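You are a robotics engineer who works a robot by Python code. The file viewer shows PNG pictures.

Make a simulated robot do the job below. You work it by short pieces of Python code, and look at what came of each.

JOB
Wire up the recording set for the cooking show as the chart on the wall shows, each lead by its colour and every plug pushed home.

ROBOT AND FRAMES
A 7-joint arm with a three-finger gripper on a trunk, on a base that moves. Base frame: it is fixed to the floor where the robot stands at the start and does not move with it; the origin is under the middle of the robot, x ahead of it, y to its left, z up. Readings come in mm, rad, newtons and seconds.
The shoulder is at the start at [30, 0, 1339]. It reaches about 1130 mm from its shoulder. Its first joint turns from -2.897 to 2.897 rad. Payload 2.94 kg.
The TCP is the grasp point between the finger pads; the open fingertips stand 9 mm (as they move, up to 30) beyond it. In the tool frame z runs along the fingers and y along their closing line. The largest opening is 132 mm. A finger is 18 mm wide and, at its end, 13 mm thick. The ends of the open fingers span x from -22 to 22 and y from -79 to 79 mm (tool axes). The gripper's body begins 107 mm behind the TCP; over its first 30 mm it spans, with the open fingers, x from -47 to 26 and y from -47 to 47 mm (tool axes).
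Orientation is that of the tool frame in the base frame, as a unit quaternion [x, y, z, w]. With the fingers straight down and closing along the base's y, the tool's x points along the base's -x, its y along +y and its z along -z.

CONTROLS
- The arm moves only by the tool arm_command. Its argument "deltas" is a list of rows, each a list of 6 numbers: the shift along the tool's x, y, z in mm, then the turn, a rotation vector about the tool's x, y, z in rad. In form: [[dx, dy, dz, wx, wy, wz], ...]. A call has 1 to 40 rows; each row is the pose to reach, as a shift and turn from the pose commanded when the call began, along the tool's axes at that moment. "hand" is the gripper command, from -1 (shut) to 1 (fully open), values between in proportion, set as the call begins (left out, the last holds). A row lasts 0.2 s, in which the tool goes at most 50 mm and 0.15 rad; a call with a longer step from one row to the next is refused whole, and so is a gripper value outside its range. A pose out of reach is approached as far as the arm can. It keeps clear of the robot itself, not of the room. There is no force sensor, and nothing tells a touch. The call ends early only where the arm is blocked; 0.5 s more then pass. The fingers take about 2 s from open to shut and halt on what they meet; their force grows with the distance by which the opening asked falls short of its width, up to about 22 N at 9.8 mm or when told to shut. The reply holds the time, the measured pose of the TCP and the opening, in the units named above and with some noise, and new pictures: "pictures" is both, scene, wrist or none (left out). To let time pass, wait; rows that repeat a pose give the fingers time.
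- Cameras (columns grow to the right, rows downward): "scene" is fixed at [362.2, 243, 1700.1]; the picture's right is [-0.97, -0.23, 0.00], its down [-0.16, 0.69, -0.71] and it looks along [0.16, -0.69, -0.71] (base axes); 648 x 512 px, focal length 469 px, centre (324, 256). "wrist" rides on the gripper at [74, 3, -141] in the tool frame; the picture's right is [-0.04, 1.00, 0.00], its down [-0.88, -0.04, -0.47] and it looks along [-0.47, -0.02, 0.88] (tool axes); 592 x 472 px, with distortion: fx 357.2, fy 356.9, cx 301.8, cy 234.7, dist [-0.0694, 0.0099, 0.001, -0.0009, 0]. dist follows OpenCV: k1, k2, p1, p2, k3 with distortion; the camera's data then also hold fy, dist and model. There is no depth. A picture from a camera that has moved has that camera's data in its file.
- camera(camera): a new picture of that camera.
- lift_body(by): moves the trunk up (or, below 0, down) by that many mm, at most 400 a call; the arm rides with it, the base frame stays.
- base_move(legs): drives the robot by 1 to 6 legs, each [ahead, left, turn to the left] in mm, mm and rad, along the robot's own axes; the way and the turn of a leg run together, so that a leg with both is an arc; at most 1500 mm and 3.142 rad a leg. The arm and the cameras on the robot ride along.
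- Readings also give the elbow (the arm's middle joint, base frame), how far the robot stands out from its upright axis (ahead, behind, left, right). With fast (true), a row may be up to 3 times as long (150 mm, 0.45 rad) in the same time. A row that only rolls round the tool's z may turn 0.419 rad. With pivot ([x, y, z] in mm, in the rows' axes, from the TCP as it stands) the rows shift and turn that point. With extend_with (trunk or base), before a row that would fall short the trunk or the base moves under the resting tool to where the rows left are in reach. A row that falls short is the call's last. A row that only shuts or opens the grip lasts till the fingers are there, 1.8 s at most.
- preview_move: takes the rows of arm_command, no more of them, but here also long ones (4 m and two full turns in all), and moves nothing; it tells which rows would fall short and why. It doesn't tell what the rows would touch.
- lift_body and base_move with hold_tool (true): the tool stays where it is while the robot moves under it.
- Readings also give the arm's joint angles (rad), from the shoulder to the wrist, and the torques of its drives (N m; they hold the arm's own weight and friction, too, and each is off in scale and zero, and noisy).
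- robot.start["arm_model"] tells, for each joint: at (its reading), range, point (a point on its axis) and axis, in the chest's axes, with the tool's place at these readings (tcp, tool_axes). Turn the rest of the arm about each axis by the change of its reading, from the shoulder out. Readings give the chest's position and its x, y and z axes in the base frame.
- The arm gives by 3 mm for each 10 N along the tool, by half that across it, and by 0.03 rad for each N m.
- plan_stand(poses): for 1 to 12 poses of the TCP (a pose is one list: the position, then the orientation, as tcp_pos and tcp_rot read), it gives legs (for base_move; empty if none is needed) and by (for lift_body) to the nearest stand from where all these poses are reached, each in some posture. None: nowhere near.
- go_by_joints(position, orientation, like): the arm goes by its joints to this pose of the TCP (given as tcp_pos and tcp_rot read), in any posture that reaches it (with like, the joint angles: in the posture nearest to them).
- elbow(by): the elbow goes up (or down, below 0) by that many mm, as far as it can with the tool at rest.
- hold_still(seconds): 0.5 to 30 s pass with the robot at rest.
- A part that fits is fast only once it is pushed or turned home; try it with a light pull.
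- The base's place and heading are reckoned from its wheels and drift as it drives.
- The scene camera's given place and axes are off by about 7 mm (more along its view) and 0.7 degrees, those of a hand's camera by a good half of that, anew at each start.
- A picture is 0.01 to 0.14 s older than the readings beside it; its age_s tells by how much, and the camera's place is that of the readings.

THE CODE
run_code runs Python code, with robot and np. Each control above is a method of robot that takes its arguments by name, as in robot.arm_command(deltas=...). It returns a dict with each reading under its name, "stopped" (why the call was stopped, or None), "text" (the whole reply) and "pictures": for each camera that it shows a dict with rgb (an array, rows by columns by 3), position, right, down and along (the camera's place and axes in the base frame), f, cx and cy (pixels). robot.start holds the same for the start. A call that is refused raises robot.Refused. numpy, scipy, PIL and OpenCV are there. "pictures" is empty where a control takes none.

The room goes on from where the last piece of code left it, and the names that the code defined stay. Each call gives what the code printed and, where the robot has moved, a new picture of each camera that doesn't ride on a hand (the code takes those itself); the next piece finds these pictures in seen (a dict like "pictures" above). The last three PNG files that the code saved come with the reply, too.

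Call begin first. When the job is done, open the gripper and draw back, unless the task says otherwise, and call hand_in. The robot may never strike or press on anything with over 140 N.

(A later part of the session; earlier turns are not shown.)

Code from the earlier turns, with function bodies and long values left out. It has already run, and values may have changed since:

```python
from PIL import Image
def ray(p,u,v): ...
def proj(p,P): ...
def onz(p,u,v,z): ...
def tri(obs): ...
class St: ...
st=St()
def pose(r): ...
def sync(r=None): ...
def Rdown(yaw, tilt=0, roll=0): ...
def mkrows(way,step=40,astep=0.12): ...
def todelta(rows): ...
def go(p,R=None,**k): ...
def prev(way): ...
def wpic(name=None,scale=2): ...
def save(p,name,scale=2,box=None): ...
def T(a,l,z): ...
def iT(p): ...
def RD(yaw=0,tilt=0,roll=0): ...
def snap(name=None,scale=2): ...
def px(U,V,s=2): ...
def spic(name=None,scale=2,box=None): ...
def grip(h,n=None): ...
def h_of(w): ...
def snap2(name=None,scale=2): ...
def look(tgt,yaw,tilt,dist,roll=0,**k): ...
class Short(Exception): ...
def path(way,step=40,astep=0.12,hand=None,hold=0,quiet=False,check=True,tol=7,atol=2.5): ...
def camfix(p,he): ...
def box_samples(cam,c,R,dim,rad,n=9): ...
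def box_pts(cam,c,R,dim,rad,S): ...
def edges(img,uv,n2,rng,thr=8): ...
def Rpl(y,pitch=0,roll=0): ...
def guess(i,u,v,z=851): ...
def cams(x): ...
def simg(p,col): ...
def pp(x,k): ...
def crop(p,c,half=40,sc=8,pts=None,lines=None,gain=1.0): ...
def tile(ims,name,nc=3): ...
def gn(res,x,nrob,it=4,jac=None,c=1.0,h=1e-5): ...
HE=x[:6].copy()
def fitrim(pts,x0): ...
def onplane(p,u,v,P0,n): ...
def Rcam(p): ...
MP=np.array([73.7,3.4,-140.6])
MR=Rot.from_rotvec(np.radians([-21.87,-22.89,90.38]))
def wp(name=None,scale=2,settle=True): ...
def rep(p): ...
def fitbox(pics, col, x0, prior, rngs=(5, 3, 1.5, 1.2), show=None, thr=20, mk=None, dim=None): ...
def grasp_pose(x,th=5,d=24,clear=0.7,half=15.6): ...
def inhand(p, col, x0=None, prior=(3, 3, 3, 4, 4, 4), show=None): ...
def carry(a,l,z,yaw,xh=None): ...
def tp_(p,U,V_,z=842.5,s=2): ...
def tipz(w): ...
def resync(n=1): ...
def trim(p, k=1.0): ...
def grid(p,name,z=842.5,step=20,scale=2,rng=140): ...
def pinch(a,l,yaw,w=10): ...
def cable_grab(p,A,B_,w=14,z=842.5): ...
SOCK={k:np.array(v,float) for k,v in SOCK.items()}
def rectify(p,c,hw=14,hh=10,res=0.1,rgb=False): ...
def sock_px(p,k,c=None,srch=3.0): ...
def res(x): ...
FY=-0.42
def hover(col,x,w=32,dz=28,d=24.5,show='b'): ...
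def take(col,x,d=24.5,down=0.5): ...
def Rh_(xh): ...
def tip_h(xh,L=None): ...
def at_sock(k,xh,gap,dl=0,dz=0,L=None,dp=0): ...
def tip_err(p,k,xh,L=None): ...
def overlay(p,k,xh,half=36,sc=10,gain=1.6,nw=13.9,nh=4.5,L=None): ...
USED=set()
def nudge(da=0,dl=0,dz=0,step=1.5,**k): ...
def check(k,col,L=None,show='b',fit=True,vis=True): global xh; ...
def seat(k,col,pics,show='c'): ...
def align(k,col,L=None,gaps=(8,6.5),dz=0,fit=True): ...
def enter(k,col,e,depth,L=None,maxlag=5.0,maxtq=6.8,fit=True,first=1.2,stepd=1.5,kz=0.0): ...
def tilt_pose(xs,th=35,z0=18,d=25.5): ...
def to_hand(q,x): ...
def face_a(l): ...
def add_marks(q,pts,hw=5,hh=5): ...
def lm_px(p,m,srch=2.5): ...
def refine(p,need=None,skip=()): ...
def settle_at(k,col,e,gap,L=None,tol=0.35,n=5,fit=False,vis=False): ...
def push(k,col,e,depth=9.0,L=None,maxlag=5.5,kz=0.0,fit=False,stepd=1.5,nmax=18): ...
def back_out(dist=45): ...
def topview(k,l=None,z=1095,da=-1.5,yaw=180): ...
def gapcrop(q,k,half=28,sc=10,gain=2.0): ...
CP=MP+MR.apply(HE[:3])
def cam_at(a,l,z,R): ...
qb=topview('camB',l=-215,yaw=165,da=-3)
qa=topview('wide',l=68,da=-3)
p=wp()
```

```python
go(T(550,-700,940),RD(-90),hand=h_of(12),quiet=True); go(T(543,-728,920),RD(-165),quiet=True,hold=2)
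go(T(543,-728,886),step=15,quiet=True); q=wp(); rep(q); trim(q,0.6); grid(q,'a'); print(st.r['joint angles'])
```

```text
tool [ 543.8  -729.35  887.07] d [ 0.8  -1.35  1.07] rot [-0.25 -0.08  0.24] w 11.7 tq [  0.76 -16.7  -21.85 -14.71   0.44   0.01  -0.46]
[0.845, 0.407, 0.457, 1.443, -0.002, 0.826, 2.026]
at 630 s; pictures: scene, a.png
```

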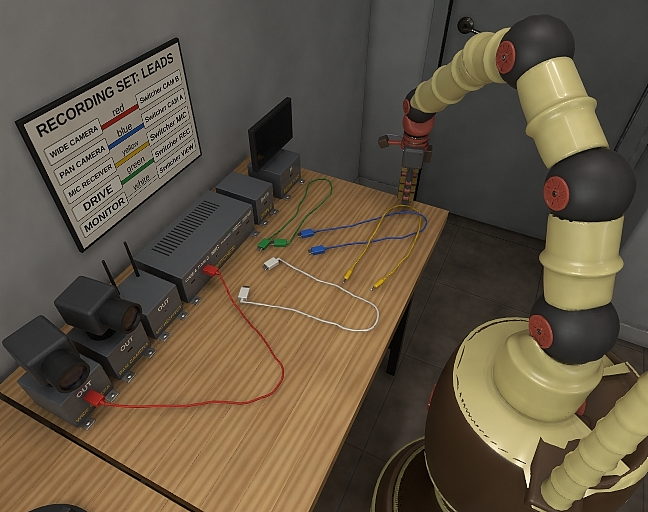

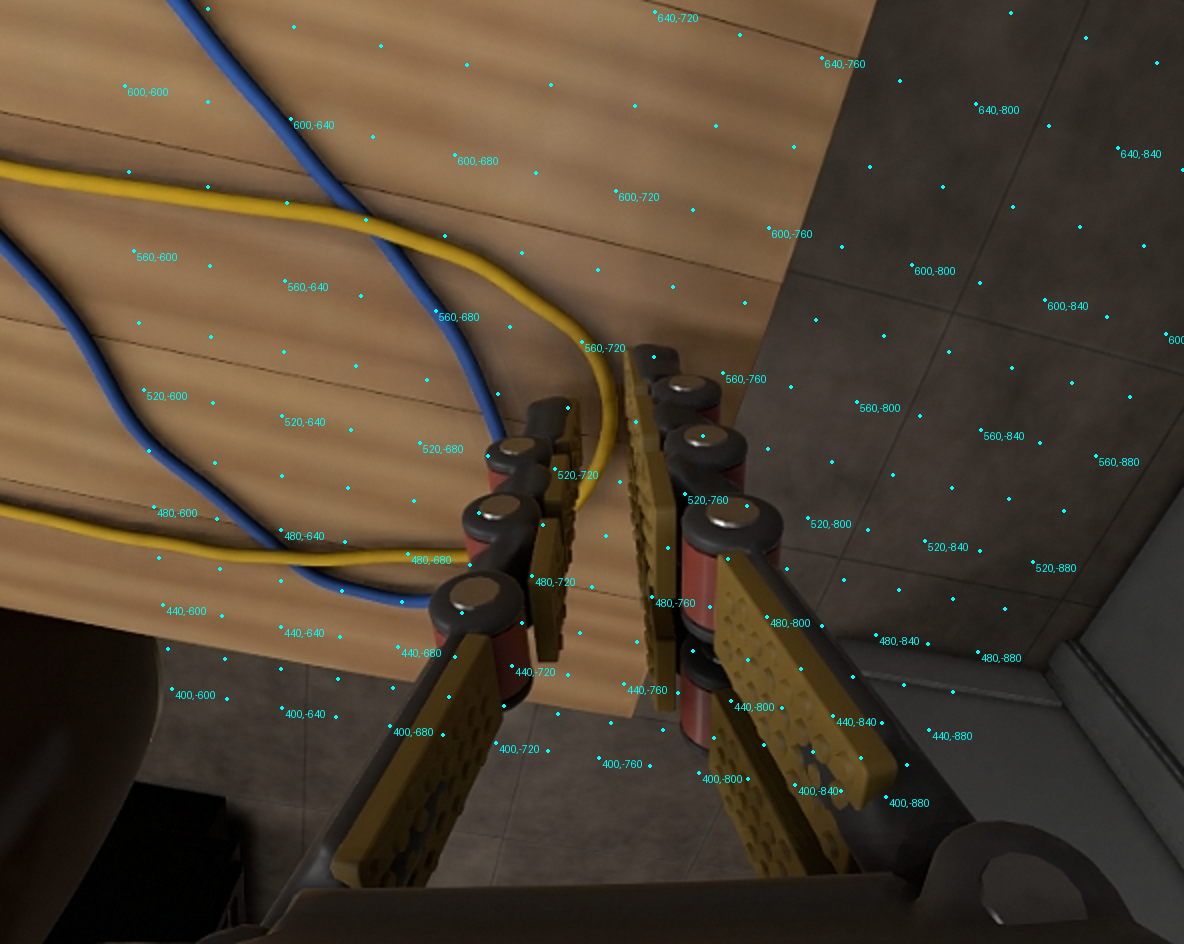

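```python
p=pinch(541,-730.5,-167,w=12)
def sc(q,box=(240,90,480,330),k=3): return Image.fromarray(q['rgb']).crop(box).resize(((box[2]-box[0])*k,(box[3]-box[1])*k),Image.BICUBIC)
ims=[]
if 1.5<p['w']<6:
    go(T(560,-725,970),step=10,quiet=True); ims.append(sc(spic()))
    go(T(575,-715,1070),step=10,quiet=True); ims.append(sc(spic()))
    tile(ims,'b'); p=wp('a')
```

```text
tool [ 540.12 -730.02  881.44] d [-0.88  0.48 -0.71] rot [-0.08  0.26  0.02] w 3.6 tq [  1.33 -17.33 -22.46 -14.39   0.44   0.04  -0.58]
at 641 s; pictures: scene, b.png, a.png
```

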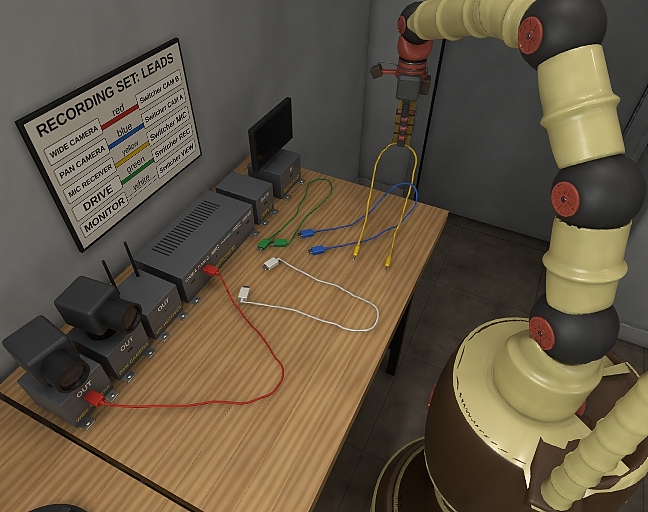

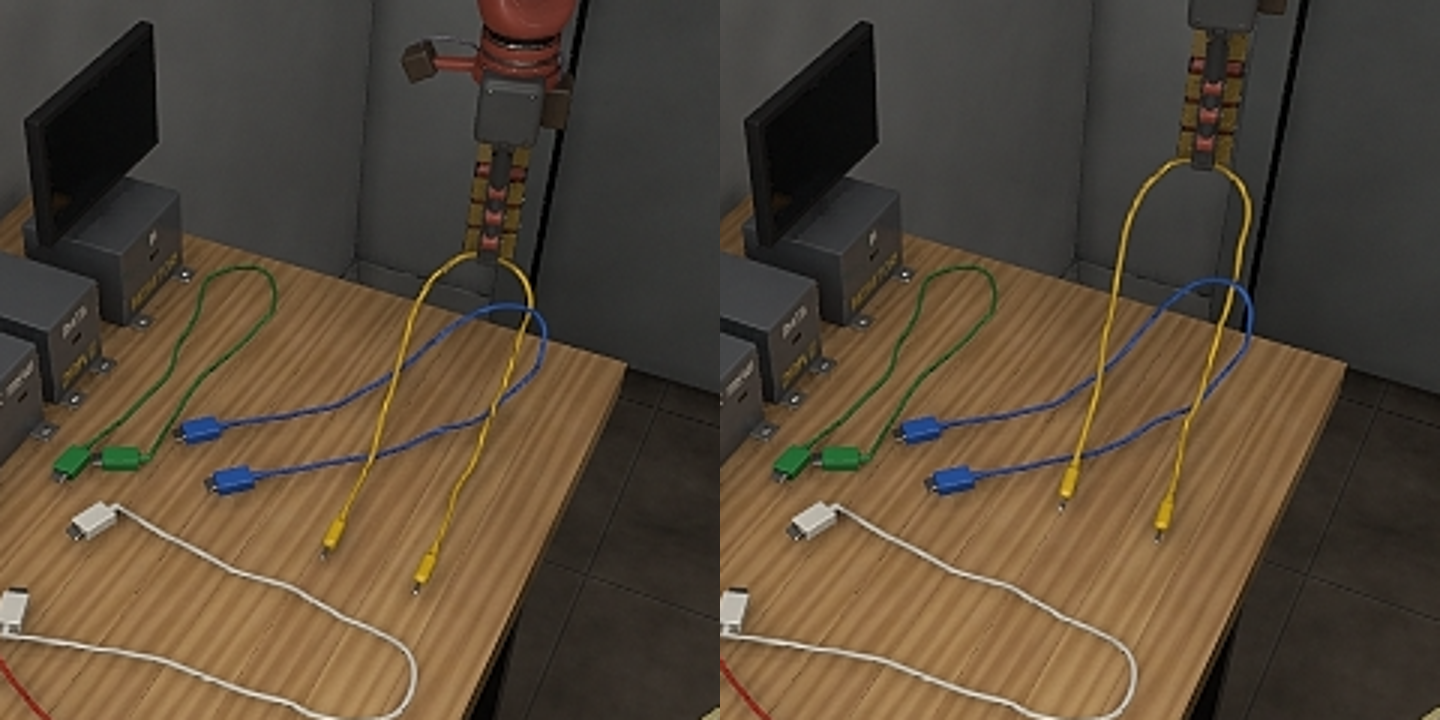

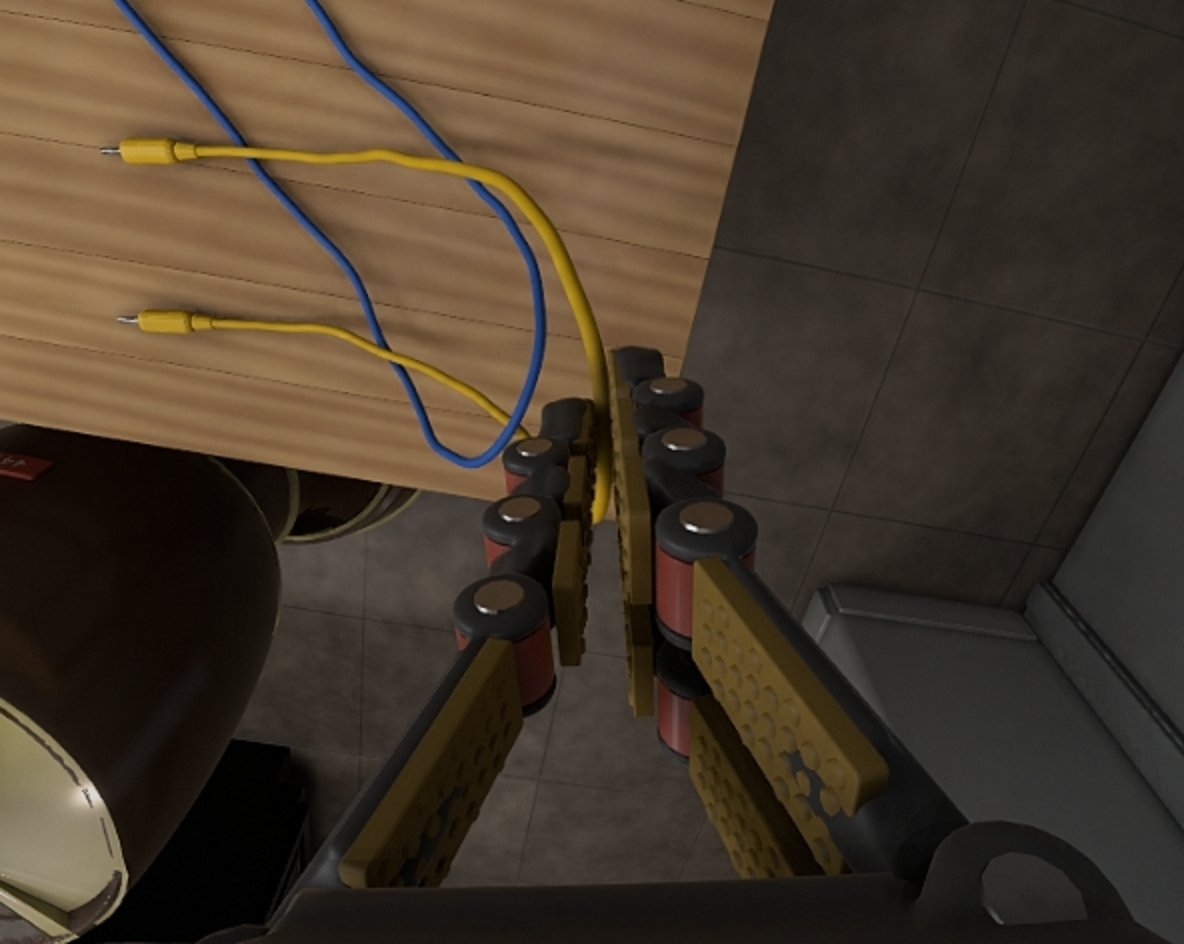

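```python
ims=[]
for P in [(575,-700,1150),(570,-690,1220),(570,-680,1290)]:
    go(T(*P),step=8,quiet=True); robot.hold_still(seconds=1); ims.append(sc(spic(),(250,20,470,320),3))
tile(ims,'b'); p=wp('a'); rep(p)
```

```text
tool [ 569.45 -677.97 1290.66] d [-0.55  2.03  0.66] rot [0.01 0.29 0.09] w 3.6 tq [  0.09 -13.72 -20.91 -18.46   0.43   0.15  -0.57]
at 652 s; pictures: scene, b.png, a.png
```

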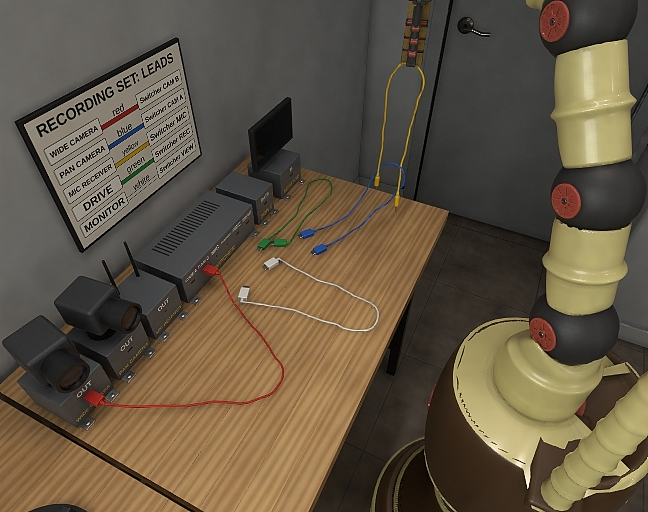

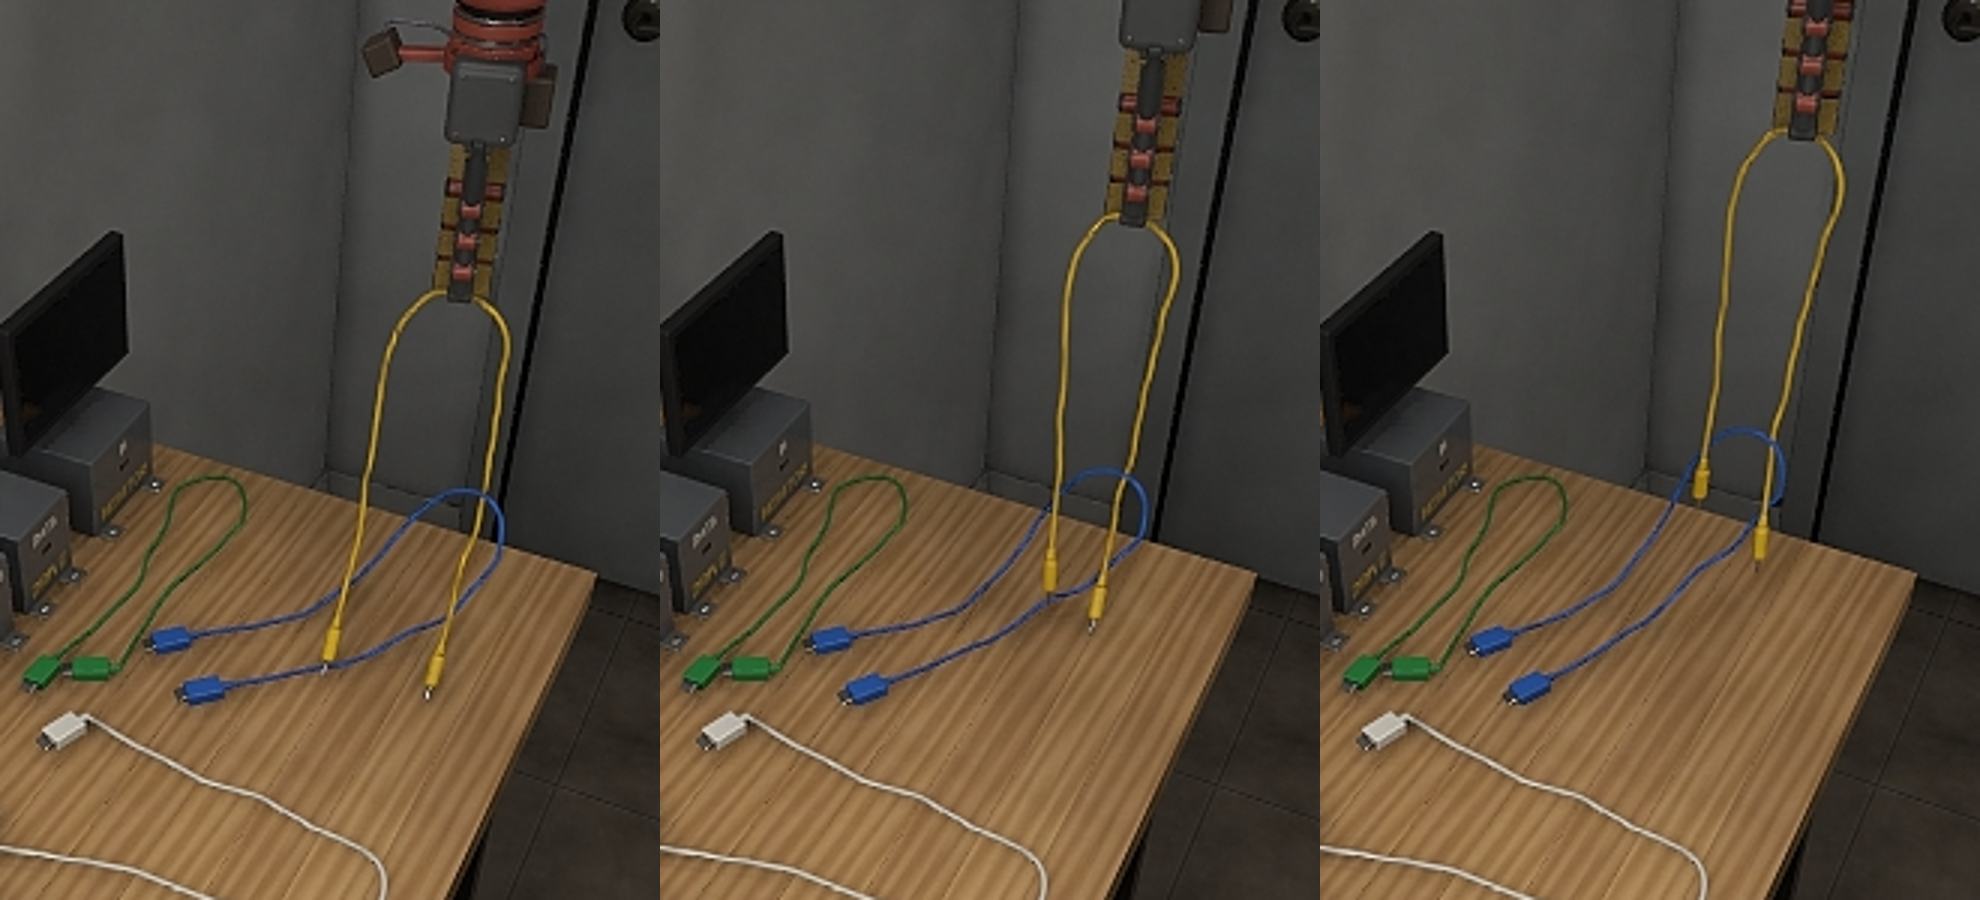

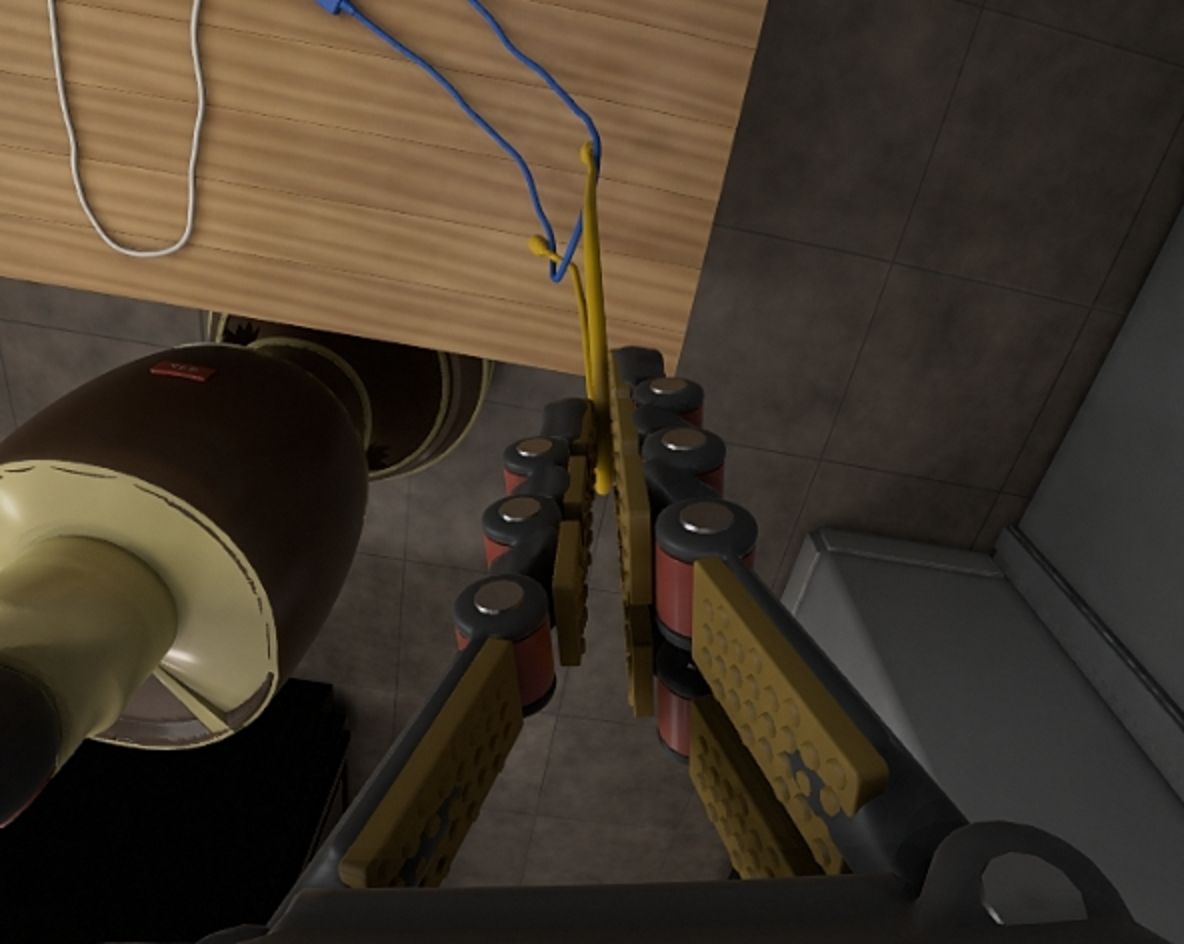

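```python
ims=[]
go(T(560,-700,1300),step=6,quiet=True)
for i in range(3):
    r=robot.lift_body(by=45); robot.hold_still(seconds=1); ims.append(sc(spic(),(250,20,470,320),3))
resync(); tile(ims,'b'); p=wp('a'); rep(p)
```

```text
tool [ 560.69 -699.92 1433.87] d [-0.2  -0.18  0.02] rot [ 0.02  0.02 -0.  ] w 3.6 tq [  1.03 -14.82 -19.77 -18.43   0.34   0.07  -0.5 ]
at 663 s; pictures: scene, b.png, a.png
```

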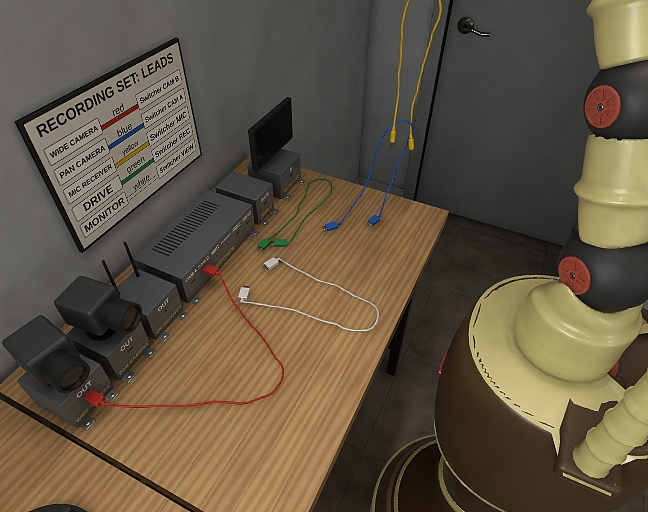

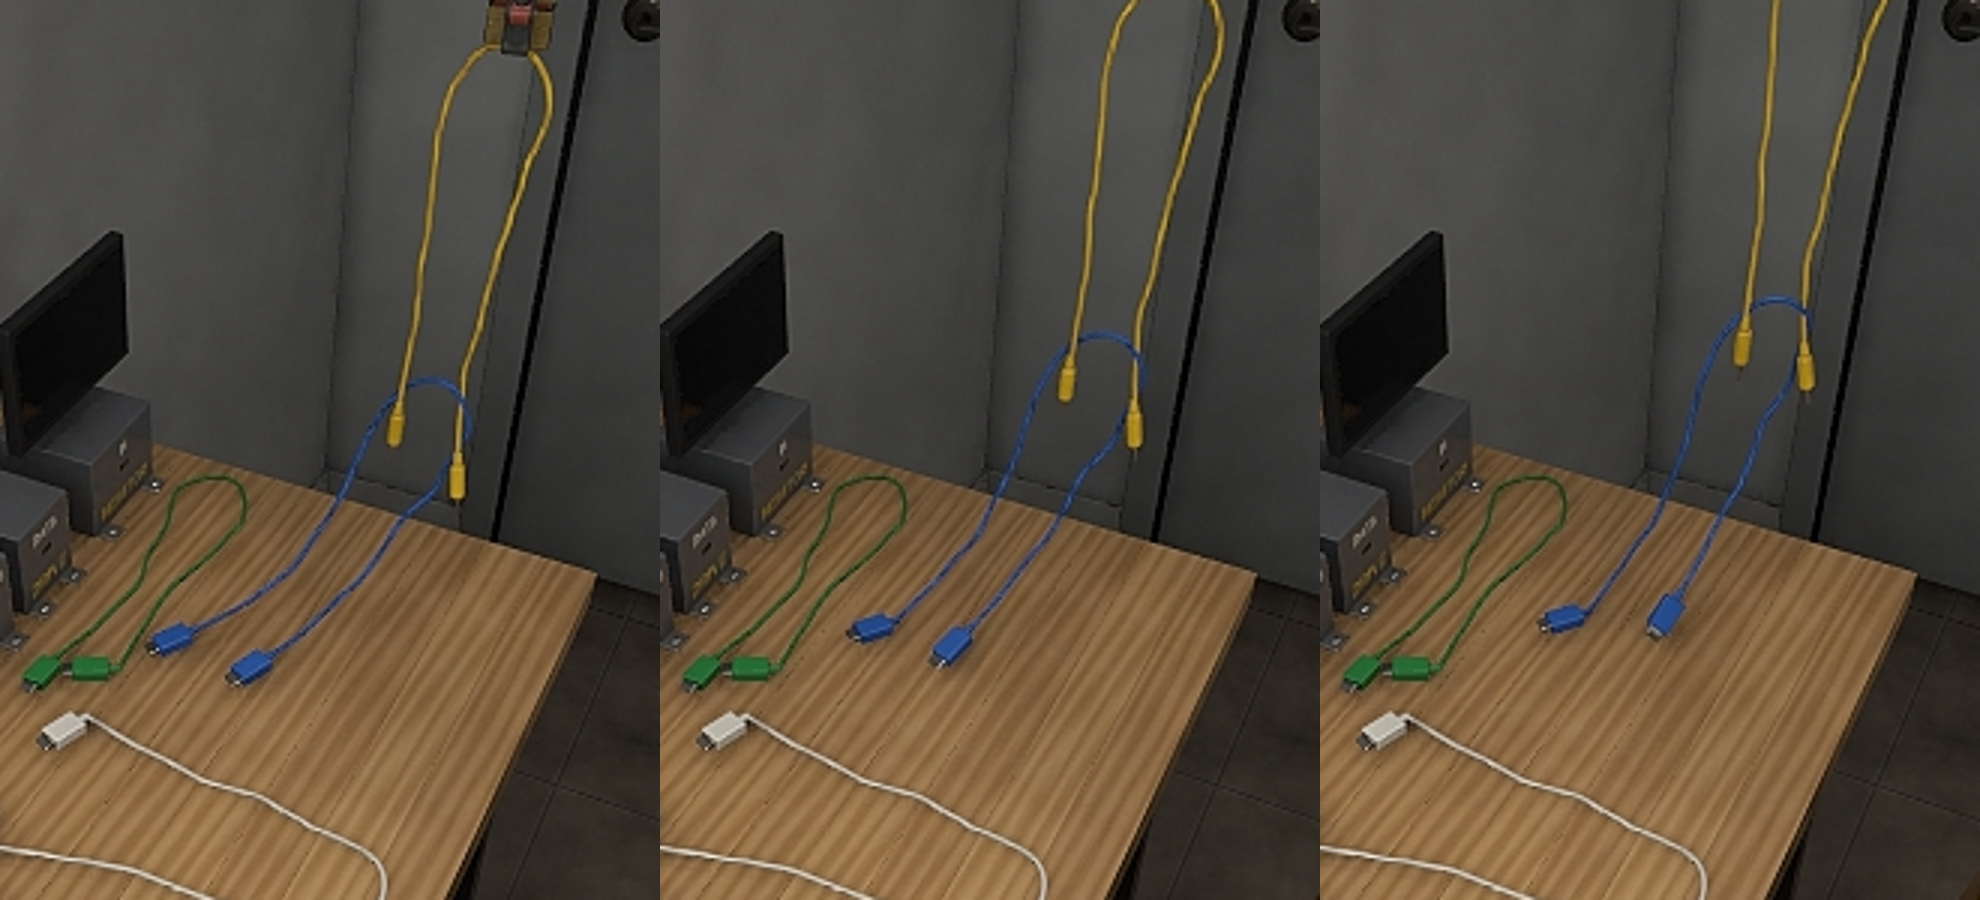

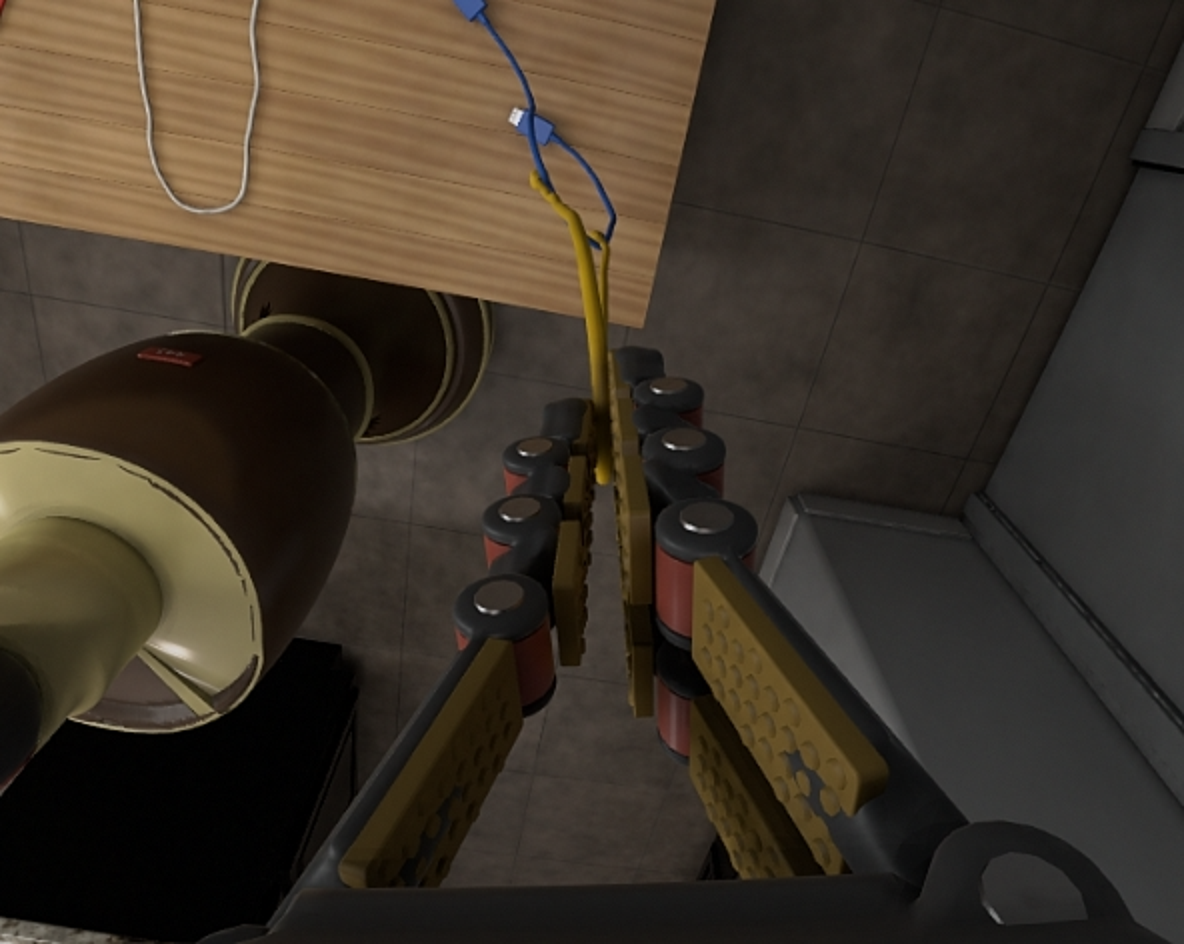

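```python
ims=[]
for P in [(585,-660,1410),(620,-590,1410),(630,-500,1400)]:
    go(T(*P),step=6,quiet=True); robot.hold_still(seconds=1); ims.append(sc(spic(),(230,20,450,320),3))
tile(ims,'b'); p=wp('a'); rep(p)
```

```text
tool [ 630.43 -499.83 1402.27] d [0.43 0.17 2.27] rot [ 0.23 -0.26 -0.1 ] w 3.6 tq [  1.4  -12.03 -18.88 -18.2    0.3    0.    -0.45]
at 678 s; pictures: scene, b.png, a.png
```

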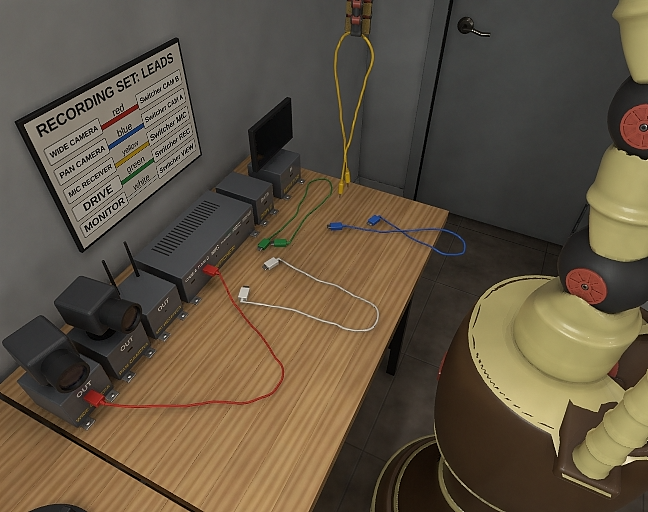

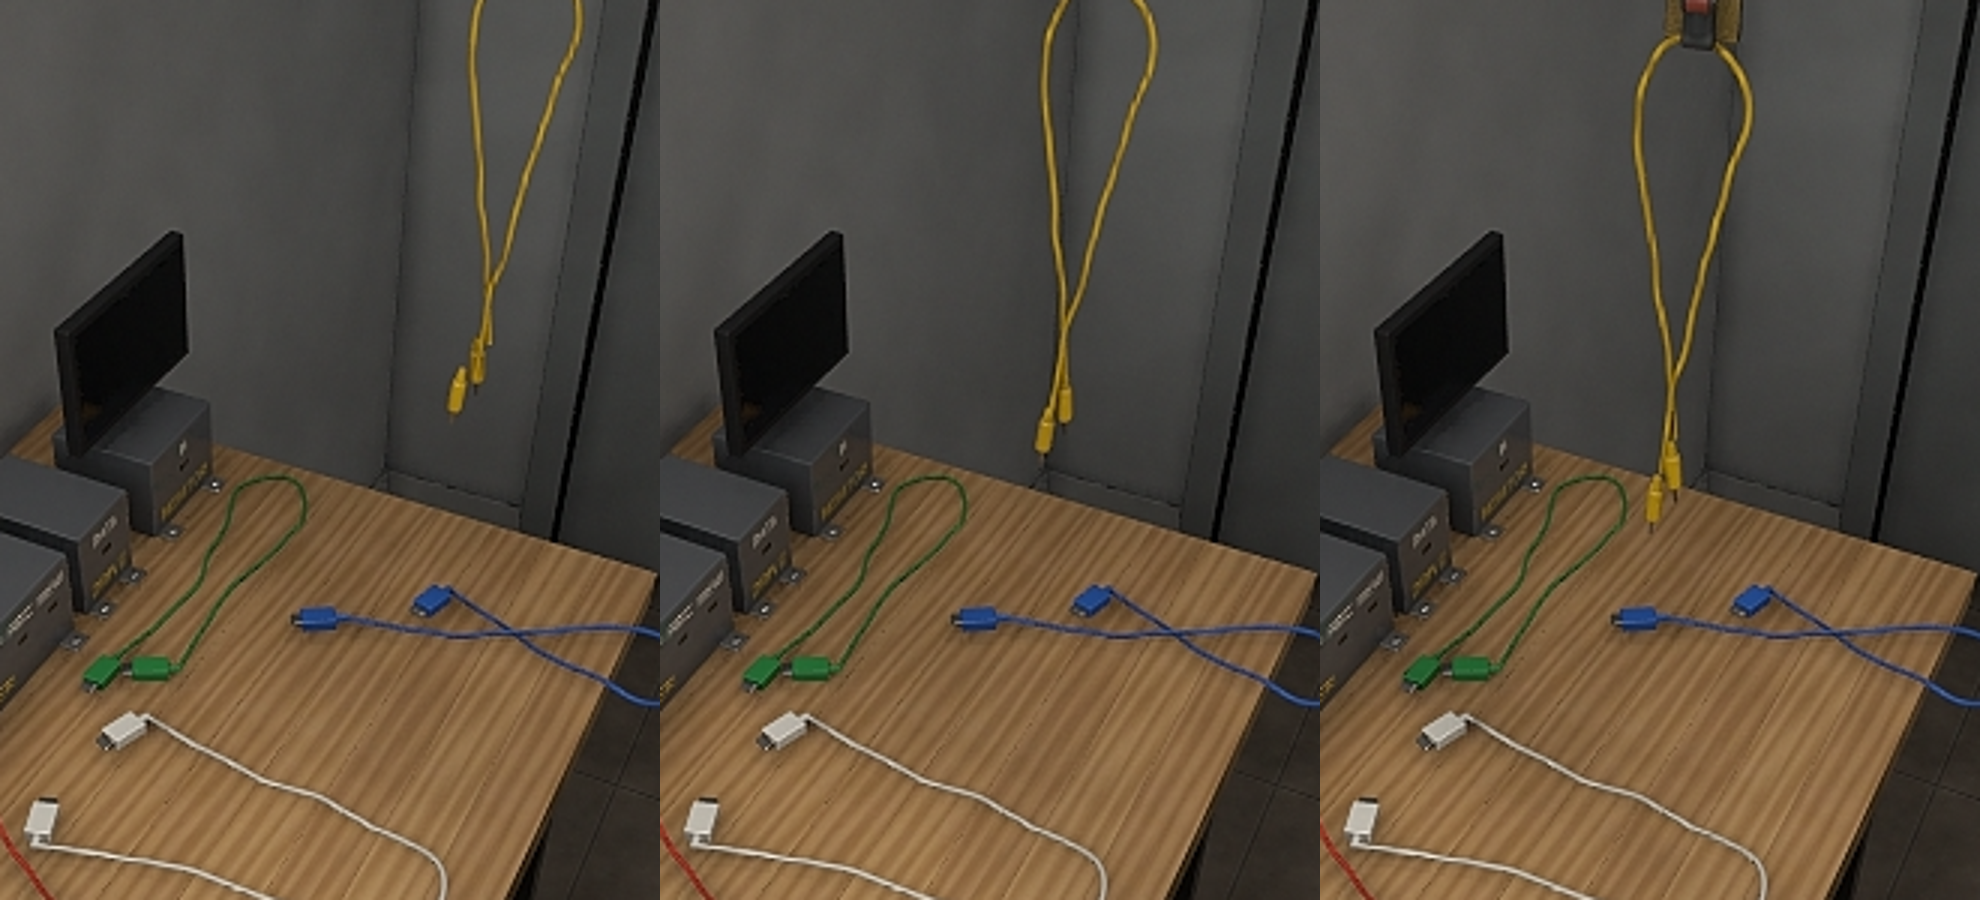

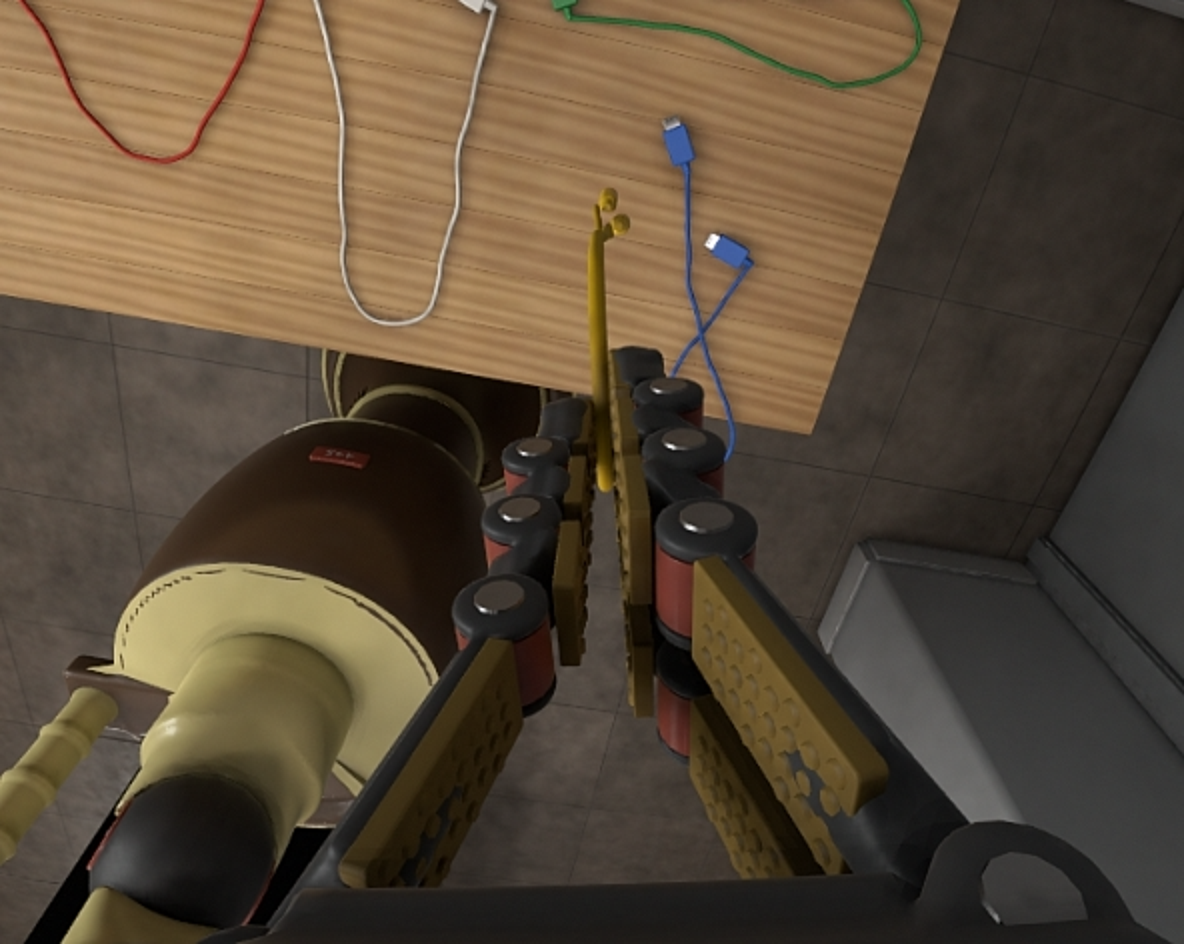

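```python
go(T(640,-350,1310),RD(-130),step=12,astep=0.06,quiet=True)
r=robot.lift_body(by=-130,hold_tool=True); resync()
go(T(765,-95,1275),RD(-90),step=12,astep=0.06); robot.hold_still(seconds=2)
path([(T(745,-95,1230),None),(T(705,-95,1190),None),(T(650,-100,1140),None),(T(570,-105,1060),None)],step=10)
path([(T(495,-115,960),None),(T(458,-120,890),None),(T(456,-120,870),None)],step=10)
grip(h_of(16)); robot.hold_still(seconds=0.5)
go(T(462,-120,960),step=15,quiet=True)
go(T(680,-130,1020),RD(0,-5),hand=1.0,hold=1,quiet=True)
py=wp(); grid(py,'a',step=40,rng=400)
go(T(580,-560,1000),RD(0,-15),quiet=True)
p=wp(); rep(p); trim(p,.6); grid(p,'b',step=20,rng=300)
```

```text
at [ 762.99  -96.12 1275.4 ] err [-2.01 -1.12  0.4 ] rot [-0.32  0.04  0.1 ] w 3.6 q [-0.26  0.42  0.09  0.96 -0.    1.66  1.82]
at [ 567.83 -106.59 1060.3 ] err [-2.17 -1.59  0.3 ] rot [-0.39  0.13  0.1 ] w 3.6 q [-0.34 -0.12  0.46  1.78 -0.01  1.02  1.91]
at [ 454.6 -123.7  870.1] err [-1.4 -3.7  0.1] rot [-0.39  0.13  0.1 ] w 3.6 q [-0.41 -0.17  0.73  2.09 -0.01  0.49  1.97]
width 15.7 None
tool [ 579.97 -563.9  1000.72] d [-0.03 -3.9   0.72] rot [-0.08 -0.16 -0.02] w 131.6 tq [  1.19 -14.02 -21.14 -15.32   0.29   0.99  -0.64]
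at 719 s; pictures: scene, a.png, b.png
```

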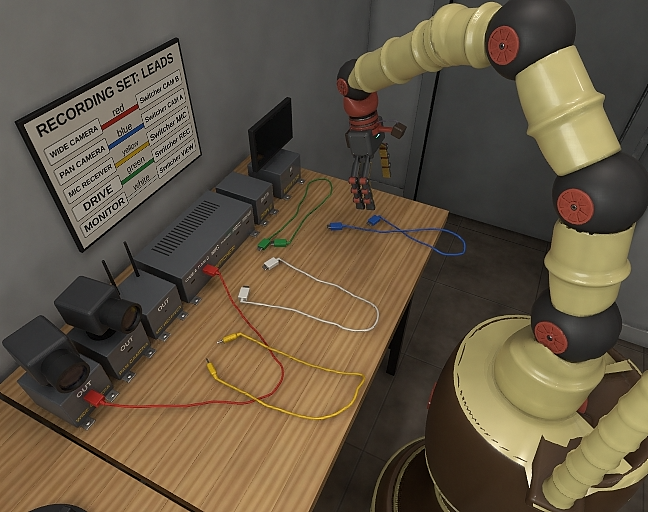

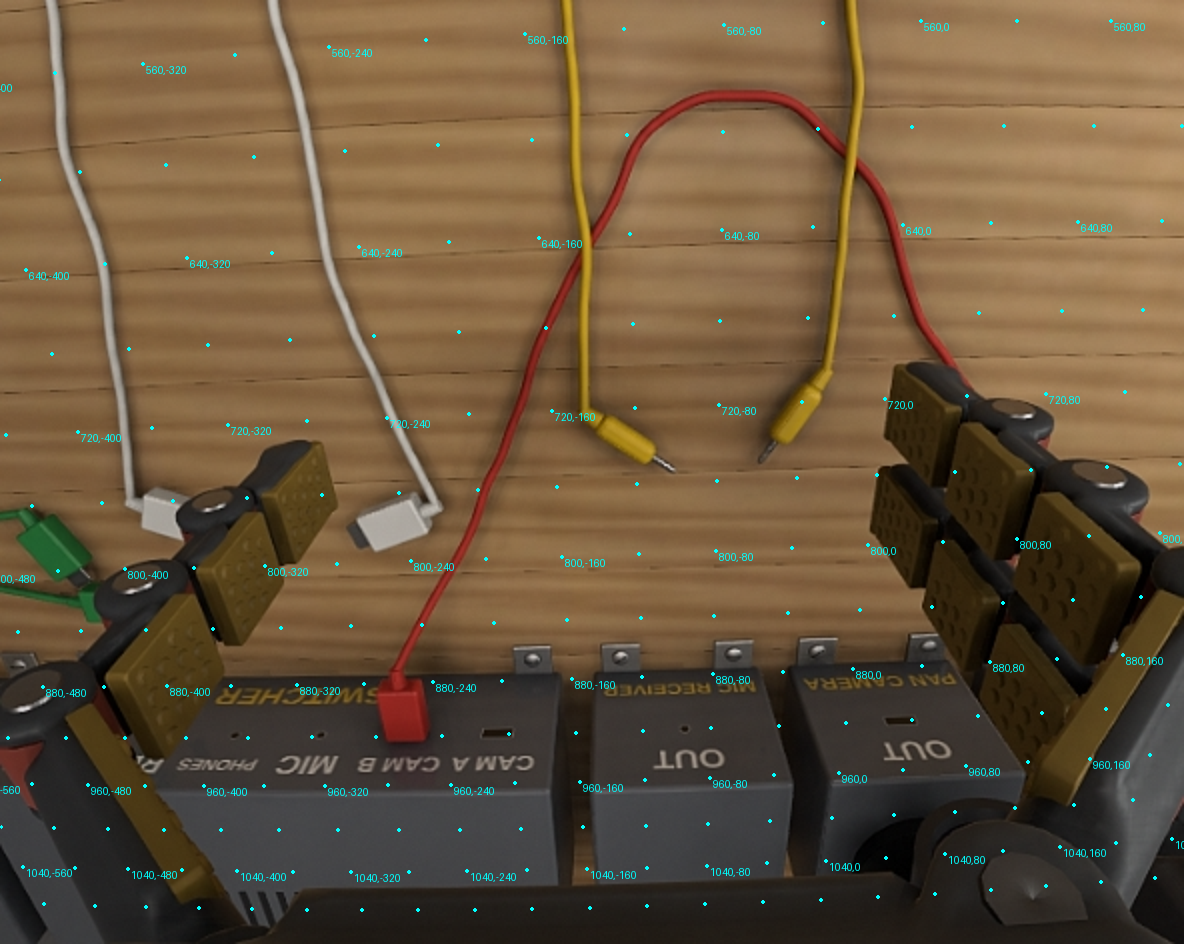

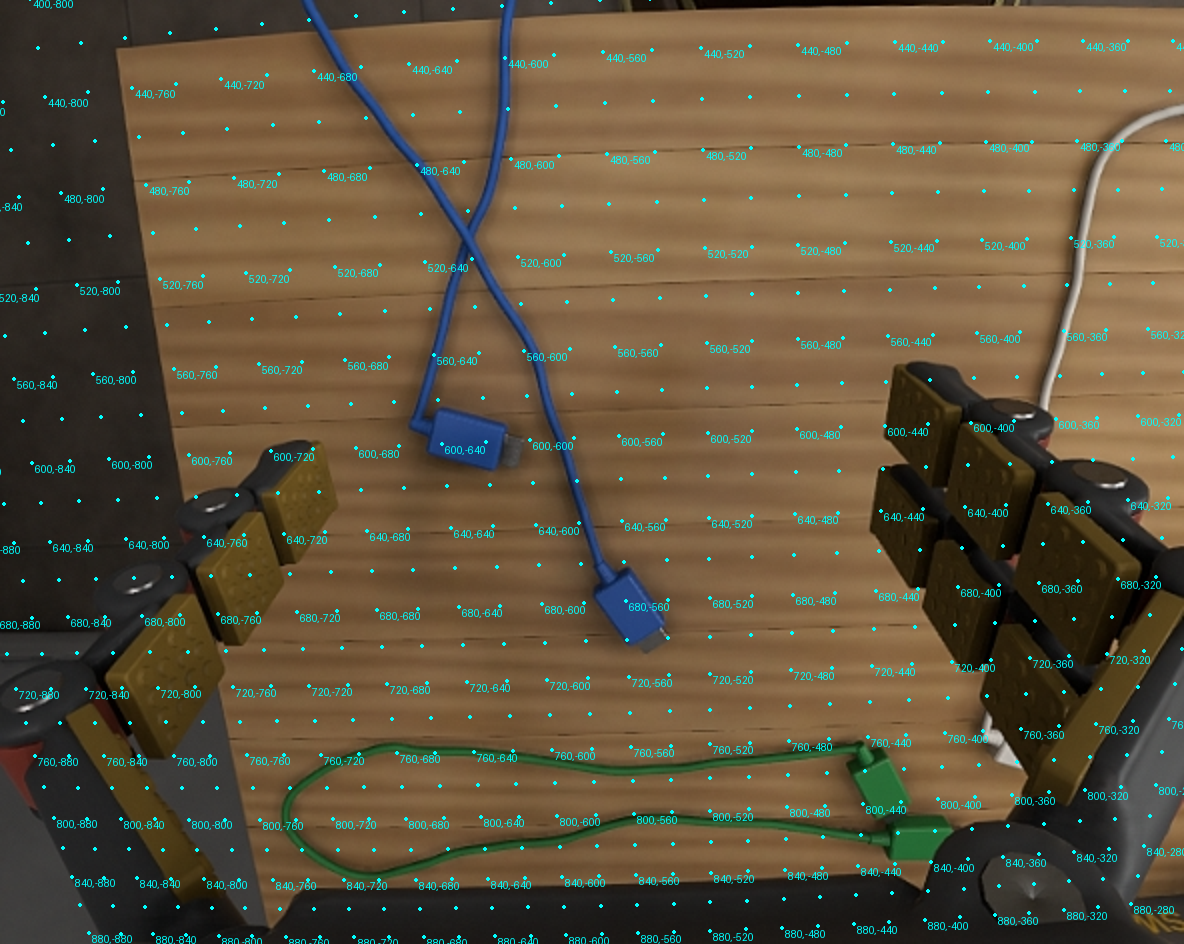

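```python
go(T(700,-150,1000),RD(0,0),quiet=True)
r=robot.lift_body(by=-110,hold_tool=True); resync()
go(T(725,-70,885),RD(-38+90,0),quiet=True,step=25); Ya=wp(); trim(Ya,.6)
go(T(715,-45,930),RD(0,0),quiet=True,hand=h_of(26),hold=6)
go(T(715,-36.5,893),RD(-38,0),quiet=True,step=15); Yb=wp('a'); rep(Yb)
tile([crop(q,proj(q,T(724,-44,846)),60,7) for q in (Ya,Yb)],'b')
```

```text
tool [714.62 -36.22 892.03] d [-0.38  0.28 -0.97] rot [-0.31 -0.07 -0.22] w 25.5 tq [  0.48 -15.05 -22.08 -16.06   0.4    0.08  -0.48]
at 733 s; pictures: scene, a.png, b.png
```

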